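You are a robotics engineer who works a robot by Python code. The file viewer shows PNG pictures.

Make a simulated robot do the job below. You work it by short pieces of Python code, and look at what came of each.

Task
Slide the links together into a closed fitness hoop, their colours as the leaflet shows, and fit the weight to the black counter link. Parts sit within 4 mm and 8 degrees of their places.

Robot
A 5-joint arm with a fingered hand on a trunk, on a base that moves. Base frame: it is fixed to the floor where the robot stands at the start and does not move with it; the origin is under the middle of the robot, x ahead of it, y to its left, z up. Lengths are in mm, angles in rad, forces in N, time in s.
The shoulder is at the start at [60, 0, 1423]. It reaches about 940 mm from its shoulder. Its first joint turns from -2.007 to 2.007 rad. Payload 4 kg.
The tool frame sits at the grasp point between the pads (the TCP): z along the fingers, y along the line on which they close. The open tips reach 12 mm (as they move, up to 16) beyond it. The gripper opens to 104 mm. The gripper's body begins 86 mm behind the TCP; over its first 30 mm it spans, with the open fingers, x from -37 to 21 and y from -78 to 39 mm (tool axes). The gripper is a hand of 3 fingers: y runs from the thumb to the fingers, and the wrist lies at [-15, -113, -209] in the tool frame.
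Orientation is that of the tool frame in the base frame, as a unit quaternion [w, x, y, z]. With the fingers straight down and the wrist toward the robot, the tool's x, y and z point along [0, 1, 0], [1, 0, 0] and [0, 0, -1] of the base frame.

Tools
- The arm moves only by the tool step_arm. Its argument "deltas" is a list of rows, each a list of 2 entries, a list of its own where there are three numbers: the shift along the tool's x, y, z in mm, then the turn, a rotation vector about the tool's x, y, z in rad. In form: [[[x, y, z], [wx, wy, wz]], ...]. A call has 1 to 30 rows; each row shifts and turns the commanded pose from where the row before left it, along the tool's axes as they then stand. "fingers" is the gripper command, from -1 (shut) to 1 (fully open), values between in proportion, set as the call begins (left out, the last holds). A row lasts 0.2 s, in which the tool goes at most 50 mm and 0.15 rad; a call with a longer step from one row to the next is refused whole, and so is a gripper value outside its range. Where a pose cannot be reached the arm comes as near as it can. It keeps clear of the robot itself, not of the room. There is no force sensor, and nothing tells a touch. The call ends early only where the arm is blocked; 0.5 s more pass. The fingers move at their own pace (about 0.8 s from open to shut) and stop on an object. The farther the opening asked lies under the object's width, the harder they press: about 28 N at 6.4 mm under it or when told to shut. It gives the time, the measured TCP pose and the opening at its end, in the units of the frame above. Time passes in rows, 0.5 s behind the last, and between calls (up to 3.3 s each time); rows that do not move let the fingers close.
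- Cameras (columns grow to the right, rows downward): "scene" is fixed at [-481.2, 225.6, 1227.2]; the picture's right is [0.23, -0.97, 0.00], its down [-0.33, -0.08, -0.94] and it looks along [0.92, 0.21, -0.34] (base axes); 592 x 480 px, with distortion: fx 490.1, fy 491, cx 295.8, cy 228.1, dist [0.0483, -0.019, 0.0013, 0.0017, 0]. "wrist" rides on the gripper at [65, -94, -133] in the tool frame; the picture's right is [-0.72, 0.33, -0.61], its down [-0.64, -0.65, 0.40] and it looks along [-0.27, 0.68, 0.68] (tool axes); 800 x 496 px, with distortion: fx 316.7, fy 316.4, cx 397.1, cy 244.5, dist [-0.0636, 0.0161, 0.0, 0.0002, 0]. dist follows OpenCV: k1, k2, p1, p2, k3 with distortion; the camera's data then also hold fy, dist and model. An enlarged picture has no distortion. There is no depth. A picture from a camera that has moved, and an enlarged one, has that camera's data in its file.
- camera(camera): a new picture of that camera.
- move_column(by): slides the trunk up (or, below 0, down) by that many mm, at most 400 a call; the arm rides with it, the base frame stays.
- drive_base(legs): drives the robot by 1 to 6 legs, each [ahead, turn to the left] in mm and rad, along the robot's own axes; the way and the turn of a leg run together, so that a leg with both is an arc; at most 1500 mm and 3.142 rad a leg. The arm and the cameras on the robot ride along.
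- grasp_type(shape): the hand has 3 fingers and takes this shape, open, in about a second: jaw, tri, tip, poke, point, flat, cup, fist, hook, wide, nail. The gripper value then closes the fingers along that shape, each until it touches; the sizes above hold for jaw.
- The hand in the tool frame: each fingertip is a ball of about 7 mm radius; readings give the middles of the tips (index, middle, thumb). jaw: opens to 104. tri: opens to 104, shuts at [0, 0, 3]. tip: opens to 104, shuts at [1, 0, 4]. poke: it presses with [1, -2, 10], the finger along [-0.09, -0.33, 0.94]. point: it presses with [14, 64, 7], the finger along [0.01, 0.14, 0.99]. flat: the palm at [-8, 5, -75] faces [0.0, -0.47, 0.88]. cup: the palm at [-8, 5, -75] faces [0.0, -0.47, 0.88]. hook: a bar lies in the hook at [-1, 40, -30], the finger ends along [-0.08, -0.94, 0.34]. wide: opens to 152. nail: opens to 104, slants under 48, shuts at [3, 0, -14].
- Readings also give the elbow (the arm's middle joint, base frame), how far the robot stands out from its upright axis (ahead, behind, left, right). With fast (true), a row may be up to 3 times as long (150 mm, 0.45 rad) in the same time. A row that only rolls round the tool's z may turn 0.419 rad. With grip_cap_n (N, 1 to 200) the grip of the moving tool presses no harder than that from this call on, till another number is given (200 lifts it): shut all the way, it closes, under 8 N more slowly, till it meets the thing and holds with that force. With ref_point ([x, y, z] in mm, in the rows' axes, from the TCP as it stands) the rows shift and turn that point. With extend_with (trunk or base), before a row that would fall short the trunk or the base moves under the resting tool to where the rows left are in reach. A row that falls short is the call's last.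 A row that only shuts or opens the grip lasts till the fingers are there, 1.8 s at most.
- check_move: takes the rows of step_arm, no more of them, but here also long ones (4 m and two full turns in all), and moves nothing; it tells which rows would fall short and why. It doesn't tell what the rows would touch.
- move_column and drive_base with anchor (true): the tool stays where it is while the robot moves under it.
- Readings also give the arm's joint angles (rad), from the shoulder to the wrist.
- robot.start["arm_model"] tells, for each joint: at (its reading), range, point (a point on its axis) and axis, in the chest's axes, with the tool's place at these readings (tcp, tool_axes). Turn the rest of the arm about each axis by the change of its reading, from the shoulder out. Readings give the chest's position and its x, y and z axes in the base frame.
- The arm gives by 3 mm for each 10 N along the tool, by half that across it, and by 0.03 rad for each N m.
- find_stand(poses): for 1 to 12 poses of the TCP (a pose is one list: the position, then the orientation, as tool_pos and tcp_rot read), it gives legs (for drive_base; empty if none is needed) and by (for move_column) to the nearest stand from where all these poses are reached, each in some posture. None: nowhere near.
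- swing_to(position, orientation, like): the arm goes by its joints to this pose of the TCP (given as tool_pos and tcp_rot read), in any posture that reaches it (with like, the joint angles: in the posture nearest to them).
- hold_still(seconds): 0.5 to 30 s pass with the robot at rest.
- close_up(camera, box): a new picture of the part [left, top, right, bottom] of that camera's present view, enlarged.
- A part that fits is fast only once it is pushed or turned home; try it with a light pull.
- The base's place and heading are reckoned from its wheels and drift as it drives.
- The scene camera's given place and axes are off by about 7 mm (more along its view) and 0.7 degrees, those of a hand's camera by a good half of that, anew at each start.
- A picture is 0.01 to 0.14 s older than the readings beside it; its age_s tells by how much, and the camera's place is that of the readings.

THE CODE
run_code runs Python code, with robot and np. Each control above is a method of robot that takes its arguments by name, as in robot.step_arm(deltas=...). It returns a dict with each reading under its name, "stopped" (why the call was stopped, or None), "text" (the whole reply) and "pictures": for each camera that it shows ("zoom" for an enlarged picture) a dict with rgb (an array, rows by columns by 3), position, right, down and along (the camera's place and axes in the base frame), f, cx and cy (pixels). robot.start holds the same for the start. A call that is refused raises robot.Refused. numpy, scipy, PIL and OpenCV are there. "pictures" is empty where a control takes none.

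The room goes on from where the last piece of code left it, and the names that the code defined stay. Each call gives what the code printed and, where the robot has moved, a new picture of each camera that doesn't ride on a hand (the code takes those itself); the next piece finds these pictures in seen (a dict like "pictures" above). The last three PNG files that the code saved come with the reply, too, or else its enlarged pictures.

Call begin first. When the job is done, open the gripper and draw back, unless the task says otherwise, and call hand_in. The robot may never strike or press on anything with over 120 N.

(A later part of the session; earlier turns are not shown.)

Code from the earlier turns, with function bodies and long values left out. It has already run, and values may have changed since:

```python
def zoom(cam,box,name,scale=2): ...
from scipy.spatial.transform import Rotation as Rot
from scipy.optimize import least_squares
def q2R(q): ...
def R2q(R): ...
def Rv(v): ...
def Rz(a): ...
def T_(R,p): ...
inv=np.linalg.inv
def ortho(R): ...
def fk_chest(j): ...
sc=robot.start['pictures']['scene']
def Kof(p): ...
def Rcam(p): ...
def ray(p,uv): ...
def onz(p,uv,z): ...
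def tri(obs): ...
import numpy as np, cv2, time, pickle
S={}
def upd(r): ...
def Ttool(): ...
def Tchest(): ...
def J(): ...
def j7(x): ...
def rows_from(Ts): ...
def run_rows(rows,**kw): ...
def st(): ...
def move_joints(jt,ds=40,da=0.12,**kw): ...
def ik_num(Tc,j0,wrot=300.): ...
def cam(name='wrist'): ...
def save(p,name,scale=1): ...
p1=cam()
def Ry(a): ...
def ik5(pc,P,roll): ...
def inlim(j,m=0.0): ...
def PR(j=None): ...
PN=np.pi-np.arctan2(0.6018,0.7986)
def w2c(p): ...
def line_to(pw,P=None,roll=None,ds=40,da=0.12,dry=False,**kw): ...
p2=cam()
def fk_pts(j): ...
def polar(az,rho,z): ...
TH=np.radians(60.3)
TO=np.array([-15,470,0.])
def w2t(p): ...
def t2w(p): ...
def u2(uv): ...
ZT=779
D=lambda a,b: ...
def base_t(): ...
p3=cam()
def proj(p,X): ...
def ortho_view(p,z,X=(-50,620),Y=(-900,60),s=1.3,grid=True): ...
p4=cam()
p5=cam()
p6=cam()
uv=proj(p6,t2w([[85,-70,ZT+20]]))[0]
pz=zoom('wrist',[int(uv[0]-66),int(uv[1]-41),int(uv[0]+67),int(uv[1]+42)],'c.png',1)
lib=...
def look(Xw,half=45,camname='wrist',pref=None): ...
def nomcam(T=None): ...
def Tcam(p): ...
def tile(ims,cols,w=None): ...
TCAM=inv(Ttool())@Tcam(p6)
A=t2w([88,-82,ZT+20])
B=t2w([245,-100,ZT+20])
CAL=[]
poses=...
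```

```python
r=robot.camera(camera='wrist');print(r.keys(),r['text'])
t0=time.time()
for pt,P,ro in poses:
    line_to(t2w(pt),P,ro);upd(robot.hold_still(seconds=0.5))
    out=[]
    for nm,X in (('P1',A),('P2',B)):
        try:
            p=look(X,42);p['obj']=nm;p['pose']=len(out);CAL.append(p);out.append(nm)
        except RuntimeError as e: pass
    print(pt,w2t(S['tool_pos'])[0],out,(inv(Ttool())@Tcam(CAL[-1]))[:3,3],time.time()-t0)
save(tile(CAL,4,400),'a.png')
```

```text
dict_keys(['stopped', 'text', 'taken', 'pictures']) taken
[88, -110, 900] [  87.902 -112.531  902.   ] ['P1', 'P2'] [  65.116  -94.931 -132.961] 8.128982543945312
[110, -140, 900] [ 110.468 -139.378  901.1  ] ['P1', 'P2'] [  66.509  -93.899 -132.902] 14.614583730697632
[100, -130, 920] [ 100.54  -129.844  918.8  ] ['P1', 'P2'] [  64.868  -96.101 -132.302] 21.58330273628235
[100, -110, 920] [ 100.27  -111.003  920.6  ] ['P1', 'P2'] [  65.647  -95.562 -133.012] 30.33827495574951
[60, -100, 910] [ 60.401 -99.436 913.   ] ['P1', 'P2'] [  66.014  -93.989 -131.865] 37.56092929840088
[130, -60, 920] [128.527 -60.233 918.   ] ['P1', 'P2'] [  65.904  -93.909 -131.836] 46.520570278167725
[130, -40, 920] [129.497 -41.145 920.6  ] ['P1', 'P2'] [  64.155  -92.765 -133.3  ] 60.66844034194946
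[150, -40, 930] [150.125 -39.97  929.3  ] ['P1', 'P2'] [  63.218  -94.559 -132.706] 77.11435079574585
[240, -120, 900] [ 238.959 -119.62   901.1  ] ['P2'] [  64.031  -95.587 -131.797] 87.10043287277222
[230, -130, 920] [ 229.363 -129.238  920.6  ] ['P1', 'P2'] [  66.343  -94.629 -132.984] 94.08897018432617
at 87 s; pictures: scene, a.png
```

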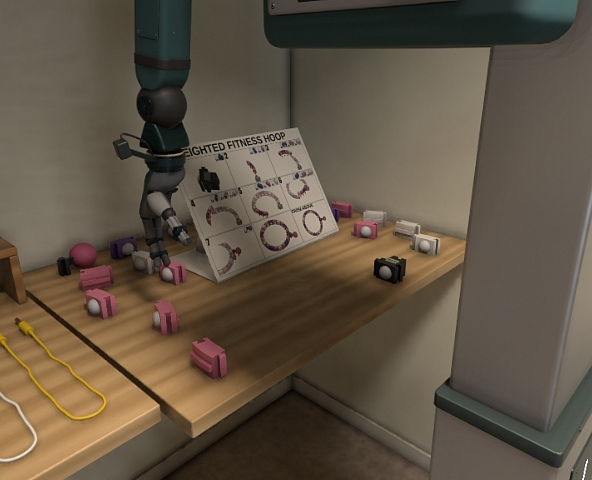

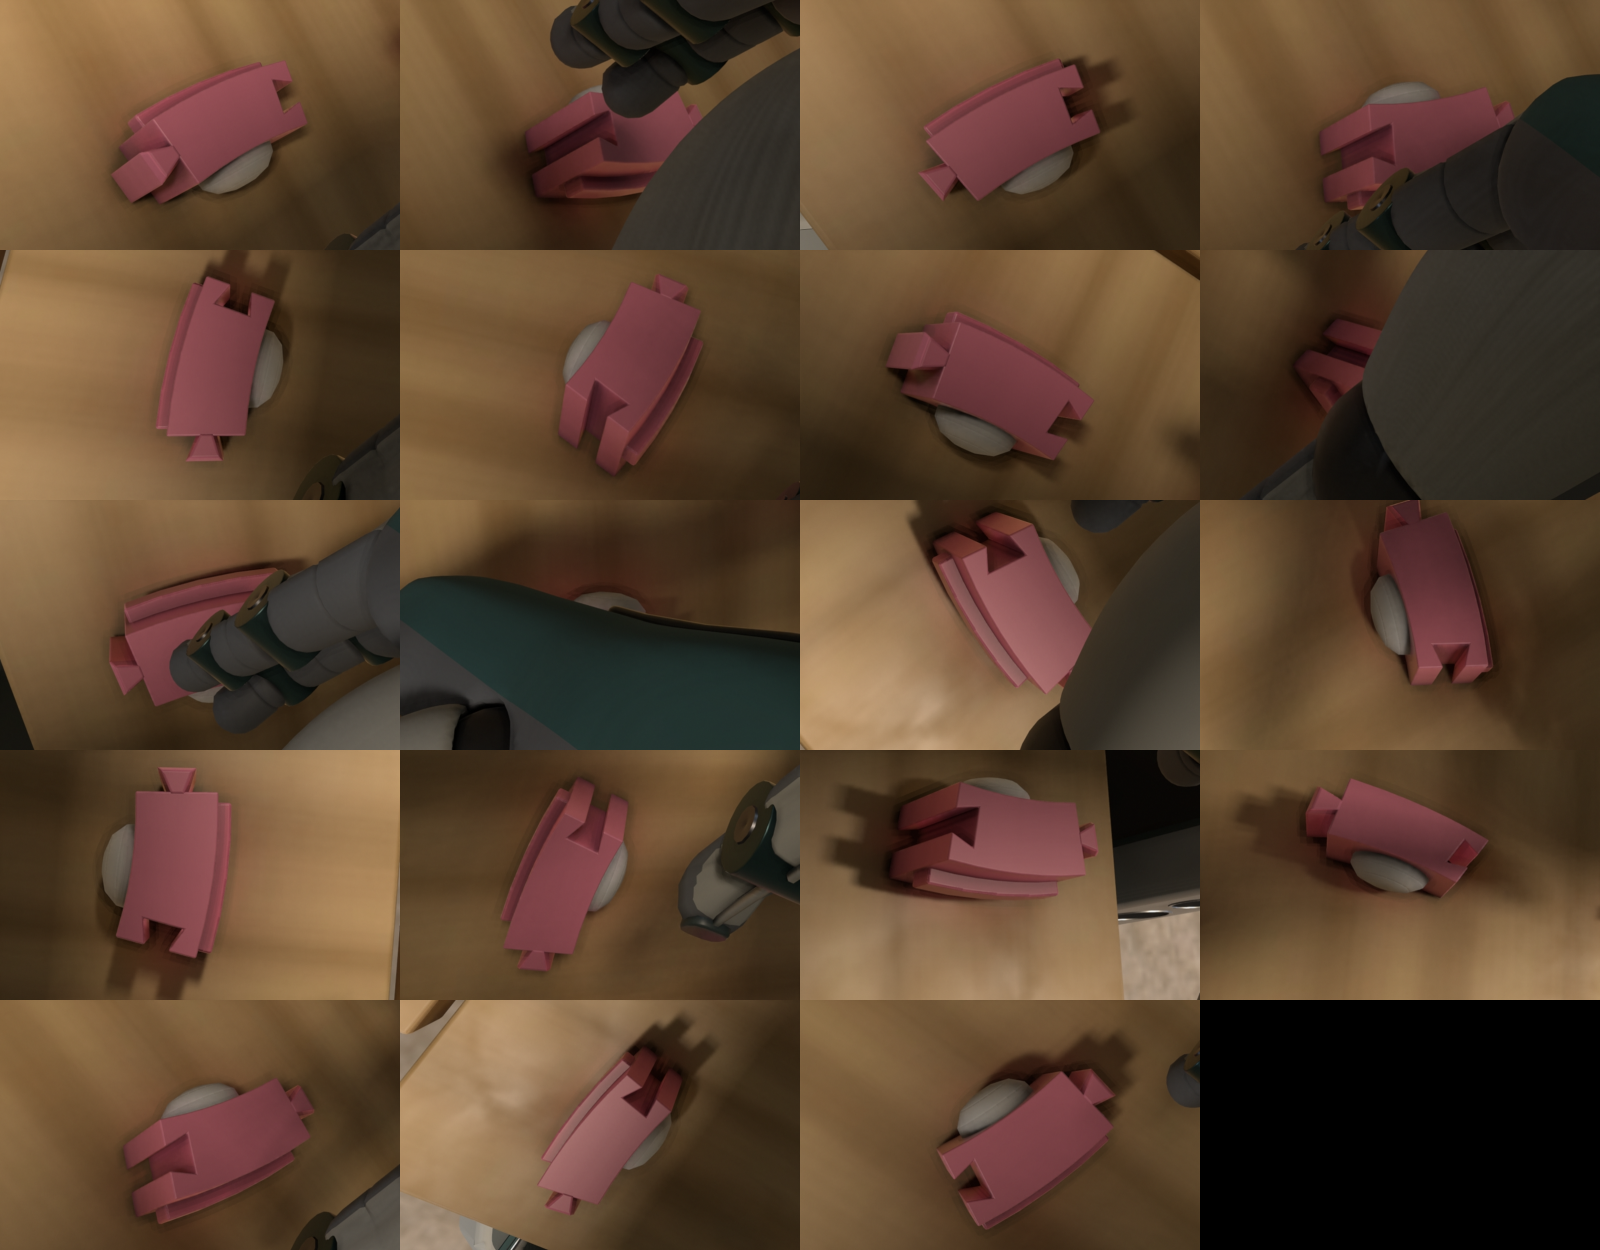

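```python
lib=r'''
from scipy.ndimage import map_coordinates
G=dict(Rm=156.,ti=12.,to=12.,H=37.,g=0.15,gm=4.25,gb=6.6,gd=8.,tn=3.7,tw=6.2,td=7.6,tz0=0.3,tz1=0.3,ch=3.,ci=1.2,rz0=14.5,rz1=22.5,rp=5.,rm=1.5,dr=14.5,dp=8.)
AA=np.pi/20
def ends(G):
    C=np.array([-G['Rm'],0.])
    erT=np.array([np.cos(AA),np.sin(AA)]);etT=np.array([-np.sin(AA),np.cos(AA)])
    erG=np.array([np.cos(AA),-np.sin(AA)]);etG=np.array([np.sin(AA),np.cos(AA)])
    T=lambda r,t:C+(G['Rm']+r)*erT+t*etT
    Gr=lambda r,t:C+(G['Rm']+r)*erG+t*etG
    return C,T,Gr
def arc(G,r,m,n=4):
    R=G['Rm']+r;a=AA-m/R
    return [np.array([-G['Rm']+R*np.cos(t),R*np.sin(t)]) for t in np.linspace(-a,a,n+1)]
def z3(p,z): return np.array([p[0],p[1],z])
def prism(poly,z0,z1,E,F,vert=None,captris=None):
    n=len(poly)
    for i in range(n):
        a,b=poly[i],poly[(i+1)%n]
        E.append((z3(a,z1),z3(b,z1),1.));E.append((z3(a,z0),z3(b,z0),0.5))
        if vert is None or i in vert: E.append((z3(a,z0),z3(a,z1),1.))
        F.append((z3(a,z0),z3(b,z0),z3(b,z1)));F.append((z3(a,z0),z3(b,z1),z3(a,z1)))
    for t in (captris or [(0,i,i+1) for i in range(1,n-1)]):
        F.append(tuple(z3(poly[k],z1) for k in t))
def tenon(T,G,E,F,H):
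    g=G['g'];ci=G['ci']
    full=[T(-G['tn'],-g),T(G['tn'],-g),T(G['tw'],G['td']),T(-G['tw'],G['td'])]
    sm=[T(-G['tn']+ci*0.6,-g),T(G['tn']-ci*0.6,-g),T(G['tw']-ci*1.3,G['td']-ci),T(-G['tw']+ci*1.3,G['td']-ci)]
    zs=[G['tz0'],G['tz0']+G['ch'],H-G['tz1']-G['ch'],H-G['tz1']]
    L=[[z3(p,z) for p in pl] for pl,z in zip((sm,full,full,sm),zs)]
    for k in range(3):
        for i in range(4):
            j=(i+1)%4
            F.append((L[k][i],L[k][j],L[k+1][j]));F.append((L[k][i],L[k+1][j],L[k+1][i]))
            if i>=2 or k==1: E.append((L[k][i],L[k+1][i],1. if i>=2 else 0.3))
    for k in range(4):
        for i in (1,2,3): E.append((L[k][i],L[k][(i+1)%4],1. if k>=2 else 0.5))
    F.append((L[3][0],L[3][1],L[3][2]));F.append((L[3][0],L[3][2],L[3][3]))
def build(G,kind='link'):
    E=[];F=[];H=G['H'];g=G['g']
    C,T,Gr=ends(G)
    if kind in('link','black'):
        o=arc(G,G['to'],g);i=arc(G,-G['ti'],g)
        poly=o+i[::-1]+[Gr(-G['gm'],g),Gr(-G['gb'],G['gd']),Gr(G['gb'],G['gd']),Gr(G['gm'],g)]
        caps=[(0,1,12),(0,12,13),(9,10,11),(9,11,8),(1,8,11),(1,11,12),(1,2,7),(1,7,8),(2,3,6),(2,6,7),(3,4,5),(3,5,6)]
        prism(poly,0,H,E,F,vert=[0,4,5,9,10,11,12,13],captris=caps)
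        tenon(T,G,E,F,H)
    if kind=='link':
        ro=arc(G,G['to']+G['rp'],G['rm']);ri=arc(G,G['to'],G['rm'])
        E2=[]
        prism(ro+ri[::-1],G['rz0'],G['rz1'],E2,F,vert=[0,4],captris=[(k,k+1,8-k) for k in range(4)]+[(k,8-k,9-k) for k in range(4)])
        for a,b,w in E2:
            inner=all(abs(np.hypot(q[0]+G['Rm'],q[1])-G['Rm']-G['to'])<0.01 for q in (a,b))
            if not inner: E.append((a,b,0.7))
    if kind in EXTRA: EXTRA[kind](G,E,F)
    if kind in('link','black'):
        ring=lambda r,x:[np.array([x,r*np.cos(t),H/2+r*np.sin(t)]) for t in np.linspace(0,2*np.pi,9)[:-1]]
        x0=-G['ti'];r1=ring(G['dr']+1,x0);r2=ring(G['dr']*0.75,x0-G['dp']*0.75);tip=np.array([x0-G['dp']-0.5,0,H/2])
        for k in range(8):
            j=(k+1)%8;F+= [(r1[k],r1[j],r2[j]),(r1[k],r2[j],r2[k]),(r2[k],r2[j],tip)]
    return np.array([e[0] for e in E]),np.array([e[1] for e in E]),np.array([e[2] for e in E]),np.array(F)
EXTRA={}
class Model:
    def __init__(s,G,kind='link',step=1.3):
        s.kind=kind;A,B,W,s.F=build(G,kind)
        L=np.linalg.norm(B-A,axis=1);ei=[];ss=[]
        for k,l in enumerate(L):
            if l<1.2: continue
            n=max(1,int((l-1.0)/step));m=min(0.7,l/3)/l
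            t=np.linspace(m,1-m,n) if n>1 else [0.5]
            ei+=[k]*n;ss+=list(t)
        s.ei=np.array(ei);s.ss=np.array(ss)[:,None];s.W=W[s.ei];s.setG(G)
    def setG(s,G):
        A,B,W,s.F=build(G,s.kind);s.P=A[s.ei]*(1-s.ss)+B[s.ei]*s.ss
        D=(B-A)[s.ei];s.D=D/np.linalg.norm(D,axis=1)[:,None]
def occluded(P,o,F,eps=0.6):
    d=P-o;L=np.linalg.norm(d,axis=1)
    e1=F[:,1]-F[:,0];e2=F[:,2]-F[:,0];tv=o-F[:,0]
    n=np.cross(e1,e2);det=-(d@n.T);det[np.abs(det)<1e-9]=1e-9
    u=(d@np.cross(e2,tv).T)/det;q=np.cross(tv,e1);v=(d@q.T)/det;t=(np.sum(e2*q,1))[None]/det
    return ((u>1e-4)&(v>1e-4)&(u+v<1-1e-4)&(t>0)&(t<(1-eps/L)[:,None])).any(1)
def ap(T,P): return P@T[:3,:3].T+T[:3,3]
def pin(p,Pc): return np.c_[p['f']*Pc[:,0]/Pc[:,2]+p['cx'],p['f']*Pc[:,1]/Pc[:,2]+p['cy']]
def limg(p,sig):
    k='L%g'%sig
    if k not in p: p[k]=cv2.GaussianBlur(np.log(p['rgb'].astype(np.float32)+14),(0,0),sig)
    return p[k]
HANDM={}
def handmask(p,uv):
    m=HANDM.get(p.get('hand'))
    if m is None: return np.zeros(len(uv),bool)
    x=(uv[:,0]-p['cx'])/p['f'];y=(uv[:,1]-p['cy'])/p['f'];r2=x*x+y*y;g=1-0.0636*r2+0.0161*r2*r2
    u=np.clip((316.7*x*g+397.1).round().astype(int),0,799);v=np.clip((316.4*y*g+244.5).round().astype(int),0,495)
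    return m[v,u]>0
def visible(p,M,Tco,others=()):
    o=inv(Tco)[:3,3];vis=~occluded(M.P,o,M.F)
    for M2,Tco2 in others:
        T=inv(Tco2)@Tco;vis&=~occluded(ap(T,M.P),inv(Tco2)[:3,3],M2.F)
    Pc=ap(Tco,M.P);uv=pin(p,Pc);t=pin(p,Pc+0.1*M.D@Tco[:3,:3].T)-uv
    l=np.linalg.norm(t,axis=1);sc_=p['f']/Pc[:,2];fs=l/0.1/sc_;t/=l[:,None]+1e-12
    h,w=p['rgb'].shape[:2]
    vis&=(uv[:,0]>4)&(uv[:,0]<w-5)&(uv[:,1]>4)&(uv[:,1]<h-5)&(fs>0.2)&~handmask(p,uv)
    i=np.where(vis)[0]
    return i,uv[i],t[i],np.minimum(fs[i],1)
def samp(I,xy):
    sh=xy.shape[:-1];m=xy.reshape(sh[0],-1,2).astype(np.float32)
    return cv2.remap(I,m[...,0],m[...,1],cv2.INTER_LINEAR,borderMode=cv2.BORDER_REPLICATE).reshape(sh+(-1,))
def search(p,M,Tco,Rmm,others=()):
    i,uv,t,fs=visible(p,M,Tco,others)
    if len(i)==0: return i,uv,t,fs,fs
    s=p['f']/Tco[2,3];R=max(Rmm*s,2.5);n=np.c_[-t[:,1],t[:,0]]
    sig=1.0 if R<8 else 1.5
    I=limg(p,sig);d=np.arange(-np.ceil(R)-1,np.ceil(R)+1.01,0.5)
    al=np.array([-1,-.5,0,.5,1])*min(0.5*s,4)
    xy=uv[:,None,None,:]+d[None,:,None,None]*n[:,None,None,:]+al[None,None,:,None]*t[:,None,None,:]
    pr=samp(I,xy).mean(2);g=np.linalg.norm(pr[:,2:]-pr[:,:-2],axis=2)*sig;d=d[1:-1]
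    pk=(g[:,1:-1]>=g[:,:-2])&(g[:,1:-1]>=g[:,2:])
    sco=pk*np.minimum(g[:,1:-1],0.25)**0.7*np.exp(-0.5*(d[1:-1]/(R*0.7))**2)
    k=sco.argmax(1)+1;r=np.arange(len(i));a,b,c=g[r,k-1],g[r,k],g[r,k+1]
    off=d[k]+0.5*np.clip(0.5*(a-c)/np.minimum(a-2*b+c,-1e-9),-.5,.5)
    conf=np.clip((b-0.015)/0.06,0,1)*(sco.max(1)>0)
    return i,uv+off[:,None]*n,n,conf*fs*M.W[i],fs*M.W[i]
def dT(x): return T_(Rv(x[3:6]),x[:3])
def plan(x,y,z,a): return T_(Rz(a),[x,y,z])
CEN=T_(np.eye(3),[0,0,20.])
def fit(views,M,T,dof=(0,1,5),ranges=(2.5,1.5,1,0.6,0.4),others=(),prior=None):
    """views: list of (picture, camera pose in the frame of T). dof in the part's own frame"""
    dof=list(dof);Tinit=T.copy()
    for Rmm in ranges:
        ms=[]
        for p,C in views:
            Ci=inv(C);ms.append((p,Ci,search(p,M,Ci@T,Rmm,[(m,Ci@t) for m,t in others])))
        def mk(x):
            v=np.zeros(6);v[dof]=x;v[3:]/=30;return T@CEN@dT(v)@inv(CEN)
        def res(x):
            Tn=mk(x)
            return np.concatenate([np.sum((pin(p,ap(Ci@Tn,M.P[m[0]]))-m[1])*m[2],1)*(Ci@T)[2,3]/p['f'] for p,Ci,m in ms])
        w0=np.concatenate([m[3] for _,_,m in ms]);wa=np.concatenate([m[4] for _,_,m in ms])
        if len(w0)<10: return T,dict(q=0,rms=9,n=len(w0))
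        x=np.zeros(len(dof));r0=res(x);Jm=np.array([(res(np.eye(len(dof))[k]*0.01)-r0)/0.01 for k in range(len(dof))]).T
        for it in range(8):
            r=r0+Jm@x;c=max(Rmm*0.25,0.12);w=w0/(1+(r/c)**2)
            Hs=Jm.T@(w[:,None]*Jm)+np.eye(len(dof))*0.05
            x=np.linalg.solve(Hs,-Jm.T@(w*r0))
        r=res(x);T=mk(x)
    good=np.abs(r)<0.25
    return T,dict(q=round(float((w0*good).sum()/wa.sum()),2),rms=round(float(np.sqrt((w0*good*r*r).sum()/max((w0*good).sum(),1e-9))),3),n=int((good&(w0>0.1)).sum()))
def coarse(p,C,M,T,dxy=12,yaws=None,others=(),top=1):
    Ci=inv(C);s=p['f']/(Ci@T)[2,3];sig=max(1.5,round(0.35*s*2)/2);I=limg(p,sig)
    gx=cv2.Sobel(I,cv2.CV_32F,1,0)/8*sig;gy=cv2.Sobel(I,cv2.CV_32F,0,1)/8*sig
    Q=np.dstack([(gx*gx).sum(2),(gx*gy).sum(2),(gy*gy).sum(2)])
    yaws=np.radians(np.arange(0,360,4)) if yaws is None else yaws
    g=np.arange(-dxy,dxy+.01,0.8);DX,DY=[a.ravel() for a in np.meshgrid(g,g)];out=[]
    for a in yaws:
        Ta=T@plan(0,0,0,a);Tco=Ci@Ta
        i,uv,t,fs=visible(p,M,Tco,[(m,Ci@tt) for m,tt in others])
        if len(i)<20: continue
        i,uv,t,fs=i[::2],uv[::2],t[::2],fs[::2]
        w=fs*M.W[i];n=np.c_[-t[:,1],t[:,0]];Pc=ap(Tco,M.P[i]);Rc=(Ci@T)[:3,:3]
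        Pn=Pc[None]+DX[:,None,None]*Rc[:,0]+DY[:,None,None]*Rc[:,1]
        xy=np.stack([p['f']*Pn[...,0]/Pn[...,2]+p['cx'],p['f']*Pn[...,1]/Pn[...,2]+p['cy']],-1)
        q=samp(Q,xy);nn=q[...,0]*n[:,0]**2+2*q[...,1]*n[:,0]*n[:,1]+q[...,2]*n[:,1]**2
        tr=q[...,0]+q[...,2]+1e-9
        v=np.minimum(np.sqrt(np.maximum(nn,0)),0.1)/0.1*(nn/tr)**3
        sco=(v*w).sum(1)/w.sum();k=sco.argmax();out.append((float(sco[k]),T@plan(DX[k],DY[k],0,a)))
    out.sort(key=lambda z:-z[0])
    return out[:top]
def overlay(p,C,items,others=True):
    im=p['rgb'].copy();im=(255*(im/255.)**0.75).astype(np.uint8);Ci=inv(C)
    for k,(M,T) in enumerate(items):
        i,uv,t,fs=visible(p,M,Ci@T,[(m,Ci@tt) for j,(m,tt) in enumerate(items) if j!=k])
        for u in uv: cv2.circle(im,(int(u[0]*16),int(u[1]*16)),20,[(0,255,0),(0,255,255),(255,255,0),(255,255,255)][k%4],-1,cv2.LINE_AA,4)
    return im
def xya(T,table=True):
    Tt=inv(TW)@T if table else T
    return np.array([Tt[0,3],Tt[1,3],Tt[2,3],np.degrees(np.arctan2(Tt[1,0],Tt[0,0]))])
TW=T_(Rz(TH),TO)
def tp(x,y,deg,z=None): return TW@plan(x,y,ZT if z is None else z,np.radians(deg))
'''
open('lib4.py','w').write(lib); exec(lib)
ML=Model(G);print(len(ML.P),len(ML.F))
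good=[0,2,4,5,6,11,12,13,14,15,16,17,18]
ims=[];t0=time.time()
for k in good:
    p=CAL[k];T=tp(88,-82,90) if p['obj']=='P1' else tp(245,-100,-110)
    c=coarse(p,Tcam(p),ML,T,yaws=np.radians(np.arange(-16,17,3)))[0]
    T,q=fit([(p,Tcam(p))],ML,c[1],dof=range(6));p['T']=T
    print(k,p['obj'],round(c[0],2),xya(T),T[:3,2],q,round(time.time()-t0,1))
    ims.append(overlay(p,Tcam(p),[(ML,T)]))
save(tile([ims[i] for i in (0,1,3,6,8,10)],2),'a.png')
```

```text
686 118
0 P1 0.44 [ 84.167 -86.548 795.279  87.104] [-0.005  0.001  1.   ] {'q': 0.57, 'rms': 0.092, 'n': 202} 0.3
2 P1 0.56 [ 88.45  -83.386 790.045  87.928] [0.03  0.052 0.998] {'q': 0.57, 'rms': 0.095, 'n': 149} 0.6
4 P1 0.44 [ 89.589 -86.298 791.362  87.879] [0.023 0.039 0.999] {'q': 0.59, 'rms': 0.097, 'n': 125} 0.8
5 P2 0.45 [ 240.783 -109.279  786.167 -109.975] [-0.08  -0.12   0.989] {'q': 0.41, 'rms': 0.1, 'n': 174} 1.2
6 P1 0.44 [ 82.68  -88.711 793.101  86.976] [ 0.009 -0.004  1.   ] {'q': 0.44, 'rms': 0.12, 'n': 184} 1.6
11 P2 0.37 [ 244.634 -110.788  794.359 -109.143] [0.003 0.004 1.   ] {'q': 0.59, 'rms': 0.101, 'n': 207} 1.9
12 P1 0.56 [ 81.348 -88.184 785.274  88.174] [0.067 0.093 0.993] {'q': 0.55, 'rms': 0.108, 'n': 114} 2.1
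13 P2 0.38 [ 231.975 -110.399  793.903 -107.352] [0.006 0.006 1.   ] {'q': 0.31, 'rms': 0.119, 'n': 142} 2.6
14 P1 0.53 [101.208 -88.825 795.682  87.487] [-0.006 -0.001  1.   ] {'q': 0.67, 'rms': 0.126, 'n': 278} 2.9
15 P2 0.29 [ 245.102 -110.282  793.137 -111.345] [-0.006  0.017  1.   ] {'q': 0.39, 'rms': 0.112, 'n': 149} 3.2
16 P2 0.43 [ 234.978 -109.524  796.01  -109.078] [ 0.011 -0.001  1.   ] {'q': 0.57, 'rms': 0.105, 'n': 214} 3.6
17 P1 0.55 [ 96.943 -86.621 792.4    87.321] [-0.03   0.024  0.999] {'q': 0.59, 'rms': 0.111, 'n': 200} 4.0
18 P2 0.5 [ 243.346 -106.704  799.324 -108.974] [-0.021 -0.017  1.   ] {'q': 0.76, 'rms': 0.089, 'n': 157} 4.2
at 87 s; pictures: a.png
```

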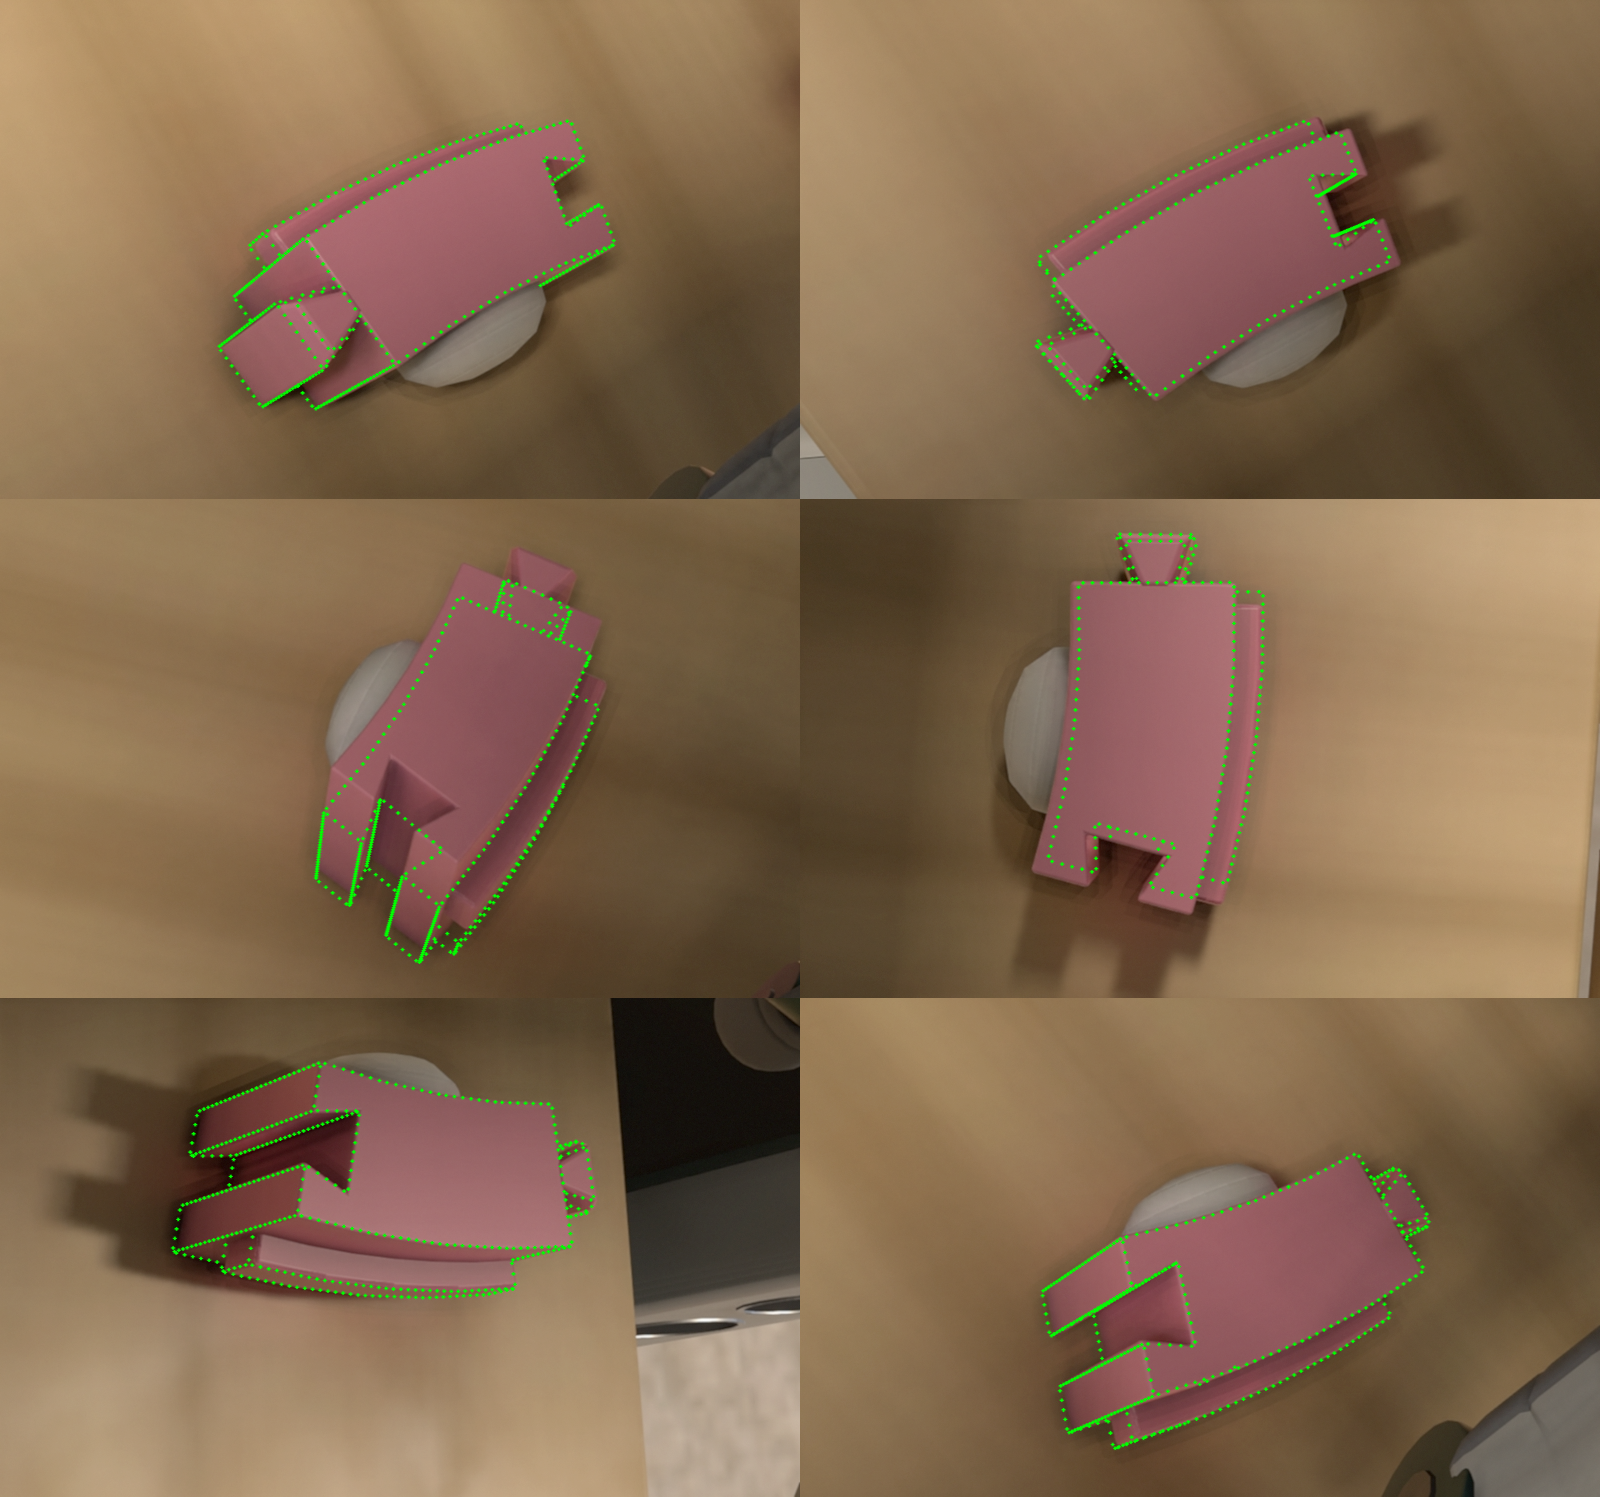

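```python
G0=dict(G)
G={k:(v*1.07 if k not in('g','tz0','tz1') else v) for k,v in G0.items()};G['rm']=3.5;G['tn']=3.5
ML=Model(G)
for k in good:
    p=CAL[k];best=None
    for z in (772,778,784):
        T=tp(88,-87,87.5,z) if p['obj']=='P1' else tp(243,-109,-109,z)
        c=coarse(p,Tcam(p),ML,T,yaws=np.radians([-2,0,2]))[0]
        T,q=fit([(p,Tcam(p))],ML,c[1],dof=(0,1,2,5));T,q=fit([(p,Tcam(p))],ML,T,dof=range(6),ranges=(1,.6,.4))
        if best is None or q['q']>best[1]['q']: best=(T,q)
    p['T'],q=best
    print(k,p['obj'],xya(p['T']),p['T'][:3,2],q)
def shapefit(views,G,M,keys,ranges=(1.5,1,0.7,0.5,0.4)):
    for Rmm in ranges:
        ms=[search(p,M,inv(Tcam(p))@p['T'],Rmm) for p in views]
        def res(x):
            G2=dict(G)
            for k,v in zip(keys,x): G2[k]=G[k]+v
            M.setG(G2);out=[]
            for n,(p,m) in enumerate(zip(views,ms)):
                v=x[len(keys)+6*n:len(keys)+6*n+6]/np.array([1,1,1,30,30,30]);Tco=inv(Tcam(p))@p['T']@dT(v)
                out.append(np.sum((pin(p,ap(Tco,M.P[m[0]]))-m[1])*m[2],1)*(inv(Tcam(p))@p['T'])[2,3]/p['f'])
            return np.concatenate(out)
        N=len(keys)+6*len(views);r0=res(np.zeros(N));Jm=np.array([(res(np.eye(N)[k]*0.003)-r0)/0.003 for k in range(N)]).T
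        w0=np.concatenate([m[3] for m in ms]);x=np.zeros(N)
        for it in range(10):
            r=r0+Jm@x;w=w0/(1+(r/max(Rmm*0.25,0.1))**2);x=np.linalg.solve(Jm.T@(w[:,None]*Jm)+0.05*np.eye(N),-Jm.T@(w*r0))
        for k,v in zip(keys,x): G[k]=float(G[k]+v)
        for n,p in enumerate(views): p['T']=p['T']@dT(x[len(keys)+6*n:len(keys)+6*n+6]/np.array([1,1,1,30,30,30]))
        M.setG(G)
    print({k:round(v,2) for k,v in G.items()},'inl',(w0*(abs(r)<0.2)).sum()/w0.sum())
shapefit([CAL[k] for k in good],G,ML,['ti','to','H','gm','gb','gd','tn','tw','td','tz0','tz1','ch','ci','rz0','rz1','rp','rm'])
ims=[]
for k in good:
    p=CAL[k];p['T'],q=fit([(p,Tcam(p))],ML,p['T'],dof=range(6),ranges=(1,.6,.4));print(k,p['obj'],xya(p['T']),p['T'][:3,2],q)
    ims.append(overlay(p,Tcam(p),[(ML,p['T'])]))
save(tile([ims[i] for i in (0,1,3,6,8,10)],2),'a.png')
```

```text
0 P1 [ 88.546 -86.436 782.287  87.412] [0.011 0.033 0.999] {'q': 0.7, 'rms': 0.099, 'n': 258}
2 P1 [ 91.258 -84.159 778.313  87.414] [0.006 0.024 1.   ] {'q': 0.7, 'rms': 0.092, 'n': 157}
4 P1 [ 91.888 -86.88  779.055  87.319] [0.003 0.019 1.   ] {'q': 0.71, 'rms': 0.099, 'n': 155}
5 P2 [ 246.466 -110.212  778.453 -109.587] [-0.011  0.002  1.   ] {'q': 0.59, 'rms': 0.116, 'n': 274}
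6 P1 [ 88.305 -86.89  778.099  87.048] [-0.006 -0.004  1.   ] {'q': 0.6, 'rms': 0.088, 'n': 256}
11 P2 [ 247.546 -114.846  777.258 -109.113] [-0.013 -0.005  1.   ] {'q': 0.67, 'rms': 0.111, 'n': 259}
12 P1 [ 85.624 -89.526 778.026  87.407] [0.01  0.021 1.   ] {'q': 0.72, 'rms': 0.096, 'n': 158}
13 P2 [ 239.156 -112.26   781.013 -109.022] [ 0.001 -0.01   1.   ] {'q': 0.55, 'rms': 0.116, 'n': 235}
14 P1 [ 89.359 -92.645 777.111  87.157] [-0.004  0.001  1.   ] {'q': 0.69, 'rms': 0.136, 'n': 304}
15 P2 [ 243.44  -115.305  778.548 -109.066] [-0.004  0.01   1.   ] {'q': 0.7, 'rms': 0.091, 'n': 216}
16 P2 [ 242.425 -111.434  779.662 -109.118] [-0.005 -0.01   1.   ] {'q': 0.58, 'rms': 0.12, 'n': 241}
17 P1 [ 87.612 -87.87  771.908  87.38 ] [-0.026  0.02   0.999] {'q': 0.58, 'rms': 0.122, 'n': 206}
18 P2 [ 243.882 -109.408  779.608 -109.029] [-0.014 -0.012  1.   ] {'q': 0.81, 'rms': 0.098, 'n': 201}
{'Rm': 166.92, 'ti': 13.08, 'to': 13.15, 'H': 37.1, 'g': 0.15, 'gm': 4.12, 'gb': 7.09, 'gd': 8.46, 'tn': 3.39, 'tw': 6.36, 'td': 8.28, 'tz0': -0.59, 'tz1': -0.5, 'ch': 3.29, 'ci': 1.27, 'rz0': 14.02, 'rz1': 22.84, 'rp': 5.11, 'rm': 2.02, 'dr': 15.52, 'dp': 8.56} inl 0.8467441840551915
0 P1 [ 91.77  -86.138 780.891  87.207] [0.    0.003 1.   ] {'q': 0.88, 'rms': 0.074, 'n': 355}
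2 P1 [ 92.267 -83.987 779.333  87.312] [ 0.002 -0.002  1.   ] {'q': 0.92, 'rms': 0.082, 'n': 197}
4 P1 [ 92.75  -86.801 779.979  87.192] [-0.003 -0.003  1.   ] {'q': 0.92, 'rms': 0.085, 'n': 196}
5 P2 [ 246.356 -110.121  780.581 -109.212] [-0.002  0.003  1.   ] {'q': 0.77, 'rms': 0.097, 'n': 379}
6 P1 [ 88.516 -86.665 778.11   87.272] [0.001 0.005 1.   ] {'q': 0.8, 'rms': 0.078, 'n': 338}
11 P2 [ 247.612 -114.945  777.47  -109.216] [-0.    -0.002  1.   ] {'q': 0.86, 'rms': 0.091, 'n': 364}
12 P1 [ 86.168 -89.383 778.98   87.276] [0.009 0.003 1.   ] {'q': 0.94, 'rms': 0.083, 'n': 202}
13 P2 [ 239.672 -112.47   778.842 -109.055] [0.02  0.018 1.   ] {'q': 0.78, 'rms': 0.106, 'n': 331}
14 P1 [ 89.291 -92.398 779.273  87.497] [ 0.003 -0.008  1.   ] {'q': 0.84, 'rms': 0.095, 'n': 383}
15 P2 [ 243.516 -115.122  779.202 -108.929] [ 0.008 -0.007  1.   ] {'q': 0.75, 'rms': 0.095, 'n': 219}
16 P2 [ 242.845 -111.583  780.367 -109.101] [-0.    -0.001  1.   ] {'q': 0.88, 'rms': 0.096, 'n': 334}
17 P1 [ 85.74  -87.716 771.689  87.257] [-0.011  0.025  1.   ] {'q': 0.66, 'rms': 0.109, 'n': 234}
18 P2 [ 243.823 -109.738  778.38  -109.128] [ 0.    -0.006  1.   ] {'q': 0.87, 'rms': 0.079, 'n': 232}
at 87 s; pictures: a.png
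```

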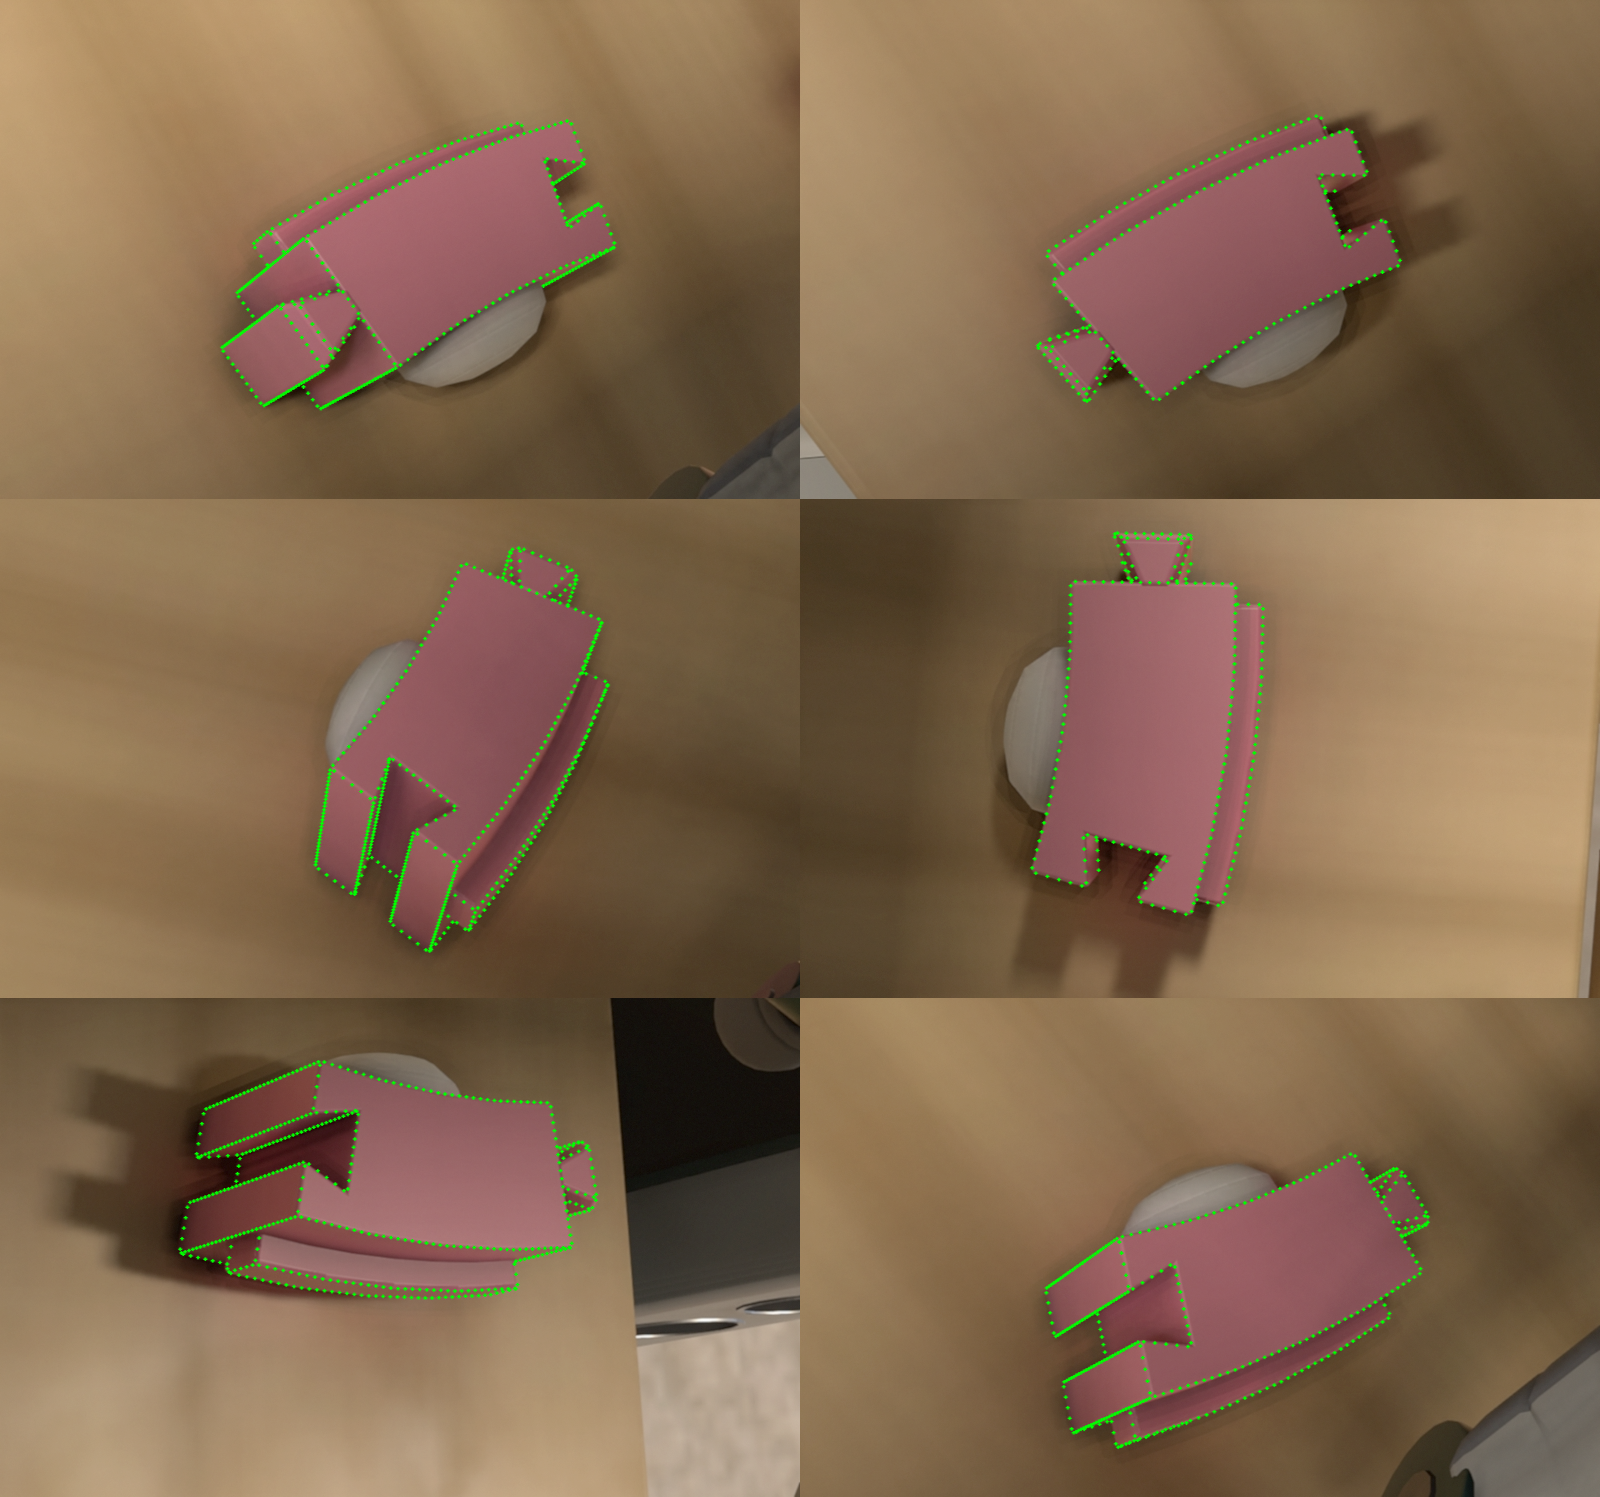

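```python
G['tz0']=0.;G['tz1']=0.;G['H']=38.;ML=Model(G)
V=[CAL[k] for k in good if k!=17]
shapefit(V,G,ML,['ti','to','H','gm','gb','gd','tn','tw','td','ch','ci','rz0','rz1','rp','rm'],ranges=(1,.8,.7,.6,.5,.4,.4,.3))
def handeye(V,camfun):
    def res(x):
        D=dT(np.r_[x[:3],x[3:6]/300]);s=1+x[6]/300;out=[]
        for p in V:
            o=x[8:11] if p['obj']=='P1' else x[11:14]
            To=TW@plan(o[0],o[1],x[7],o[2]/30)
            Tco=inv(Tcam(p))@p['T']@CEN;Tco[:3,3]*=s
            E=inv(To@CEN)@camfun(p)@D@Tco
            out+=list(E[:3,3])+list(Rot.from_matrix(E[:3,:3]).as_rotvec()*np.array([60,60,200]))
        return np.r_[out,x[:6]*0.1]
    x0=np.r_[np.zeros(7),779,88,-87,np.radians(87)*30,243,-111,np.radians(-109)*30]
    s=least_squares(res,x0,loss='soft_l1');cov=np.sqrt(np.diag(inv(s.jac.T@s.jac)))
    print('x',s.x,'\nsd',cov,'\nrms',s.fun[:-6].reshape(-1,6).std(0));return s
TCN=T_(ortho(np.array([[-0.72,0.33,-0.61],[-0.64,-0.65,0.40],[-0.27,0.68,0.68]]).T),[65,-94,-133])
Ms=[inv(p['Ttool'])@Tcam(p) for p in CAL];TCAM=T_(ortho(np.mean([m[:3,:3] for m in Ms],0)),[65,-94,-133]);print(TCAM,np.mean([m[:3,3] for m in Ms],0))
s1=handeye(V,Tcam)
s2=handeye(V,lambda p:p['Ttool']@TCAM)
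s3=handeye(V,lambda p:p['Tchest']@fk_chest(p['j'])@TCAM)
print(s1.fun[:-6].reshape(-1,6))
```

```text
{'Rm': 166.92, 'ti': 13.09, 'to': 13.14, 'H': 37.3, 'g': 0.15, 'gm': 4.12, 'gb': 7.11, 'gd': 8.48, 'tn': 3.42, 'tw': 6.36, 'td': 8.29, 'tz0': 0.0, 'tz1': 0.0, 'ch': 2.77, 'ci': 1.27, 'rz0': 14.03, 'rz1': 22.9, 'rp': 5.13, 'rm': 1.94, 'dr': 15.52, 'dp': 8.56} inl 0.8608762235278266
[[  -0.719   -0.641   -0.268   65.   ]
 [   0.327   -0.653    0.683  -94.   ]
 [  -0.613    0.404    0.679 -133.   ]
 [   0.       0.       0.       1.   ]] [  65.241  -94.541 -132.607]
x [  -1.119    3.128    3.749   -1.731    1.142    3.908   -6.402  780.913   90.33   -88.14    45.273  240.72  -112.685  -57.546] 
sd [1.287 1.076 2.041 1.331 1.189 1.968 2.213 1.25  0.513 0.553 0.218 0.766 0.769 0.217] 
rms [0.625 0.51  0.493 0.508 0.271 0.344]
x [  -0.684    4.081    3.566   -0.549    0.726    1.454   -7.115  781.859   91.081  -89.252   45.535  241.121 -112.729  -57.297] 
sd [1.237 1.004 1.83  1.217 1.175 1.753 2.007 1.174 0.456 0.454 0.195 0.696 0.665 0.194] 
rms [0.278 0.229 0.582 0.535 0.248 0.313]
x [  -0.495    3.782    3.206   -0.74     0.184    0.993   -5.553  780.732   91.32   -89.026   45.551  242.488 -112.342  -57.247] 
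sd [1.261 1.002 1.975 1.233 1.162 1.872 2.291 1.352 0.547 0.458 0.207 0.818 0.742 0.206] 
rms [0.407 0.586 0.282 0.534 0.224 0.196]
[[-0.545 -0.245  0.158  0.136 -0.21  -0.239]
 [ 0.635 -0.909 -0.135 -0.455 -0.027  0.073]
 [ 0.719  0.449  0.443 -0.332  0.14  -0.459]
 [-0.114 -0.461  0.283 -1.105 -0.303 -0.433]
 [-1.64  -0.066 -0.582  0.058 -0.19   0.003]
 [ 0.163  1.029 -1.29   0.026 -0.224 -0.315]
 [ 0.201  0.13   0.288  0.096 -0.511 -0.023]
 [ 0.057 -0.409  0.653 -1.304  0.411  0.27 ]
 [ 0.016  0.486 -0.124 -0.14  -0.001  0.741]
 [-0.266 -0.106  0.146 -0.092  0.261  0.481]
 [ 0.673  0.499 -0.014 -0.84   0.376  0.073]
 [-0.443 -0.27  -0.243  0.389  0.053 -0.068]]
at 87 s; pictures: none, as the robot has not moved
```

```python
def avgT(Ts,wp,wr):
    return T_(ortho(sum(w*T[:3,:3] for w,T in zip(wr,Ts))),sum(w*T[:3,3] for w,T in zip(wp,Ts)))
def toolbest(p):
    return avgT([p['Ttool'],p['Tchest']@fk_chest(p['j']),Tcam(p)@inv(TCAM)],(.5,.3,.2),(.3,.5,.2))
s4=handeye(V,lambda p:toolbest(p)@TCAM);x=s4.x
DHE=dT(np.r_[x[:3],x[3:6]/300]);scl=1+x[6]/300;ZT=float(x[7])
G={k:(v*scl if k not in('g',) else v) for k,v in G.items()};ML=Model(G);print({k:round(v,2) for k,v in G.items()},ZT)
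TCC=TCAM@DHE
def Cw(p): return toolbest(p)@TCC
def corr(p):
    C=Tcam(p)@DHE;q=dict(p);q.update(position=C[:3,3],right=C[:3,0],down=C[:3,1],along=C[:3,2]);return q
h=lambda u,v:((u+.5)/1.5-.5,(v+.5)/1.5-.5)
print('leaf TL',w2t(tri([(corr(p4),h(133,123)),(corr(p3),h(687,232)),(corr(p2),h(530,271)),(corr(p1),h(655,129))])))
print('leaf BL',w2t(tri([(corr(p4),h(289,344)),(corr(p3),h(526,376)),(corr(p2),h(387,444)),(corr(p1),h(490,321))])))
print('leaf BR',w2t(onz(corr(p4),[h(645,396)],ZT+4)))
print('left table corner',w2t(tri([(corr(p3),h(200,374)),(corr(p1),h(79,290)),(sc,(160,403))])))
print('table FL',w2t(tri([(corr(p3),h(163,425)),(corr(p1),h(9,337)),(sc,(192,424))])))
print('table BR',w2t(onz(corr(p4),[h(815,165),h(705,608)],ZT)))
line_to(t2w([150,-200,1080]),PN+0.5,0);upd(robot.hold_still(seconds=0.5))
a=look(t2w([70,5,ZT]),70);b=look(t2w([317,-274,ZT]),70,'scene');c=look(t2w([60,5,ZT]),50,'scene')
save(a,'a.png');save(np.hstack([b['rgb'][:478],c['rgb'][:478]]),'b.png')
```

```text
x [  -0.714    3.809    3.428   -0.852    0.677    1.86    -6.402  781.295   90.996  -88.974   45.478  241.51  -112.635  -57.334] 
sd [1.218 0.989 1.773 1.208 1.16  1.758 1.991 1.179 0.474 0.457 0.196 0.687 0.681 0.194] 
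rms [0.197 0.241 0.406 0.528 0.228 0.22 ]
{'Rm': np.float64(163.36), 'ti': np.float64(12.81), 'to': np.float64(12.86), 'H': np.float64(36.5), 'g': 0.15, 'gm': np.float64(4.03), 'gb': np.float64(6.95), 'gd': np.float64(8.3), 'tn': np.float64(3.35), 'tw': np.float64(6.23), 'td': np.float64(8.12), 'tz0': np.float64(0.0), 'tz1': np.float64(0.0), 'ch': np.float64(2.71), 'ci': np.float64(1.24), 'rz0': np.float64(13.73), 'rz1': np.float64(22.41), 'rp': np.float64(5.02), 'rm': np.float64(1.9), 'dr': np.float64(15.18), 'dp': np.float64(8.38)} 781.2945224682011
leaf TL [[ 459.553 -280.263 1044.581]]
leaf BL [[ 312.35  -284.636  785.377]]
leaf BR [[ 326.975 -700.579  785.295]]
left table corner [[ 77.403   1.445 769.605]]
table FL [[ 17.403  -6.203 767.953]]
table BR [[ 677.657 -868.002  781.295]
 [  29.    -872.137  781.295]]
at 89 s; pictures: scene, a.png, b.png
```

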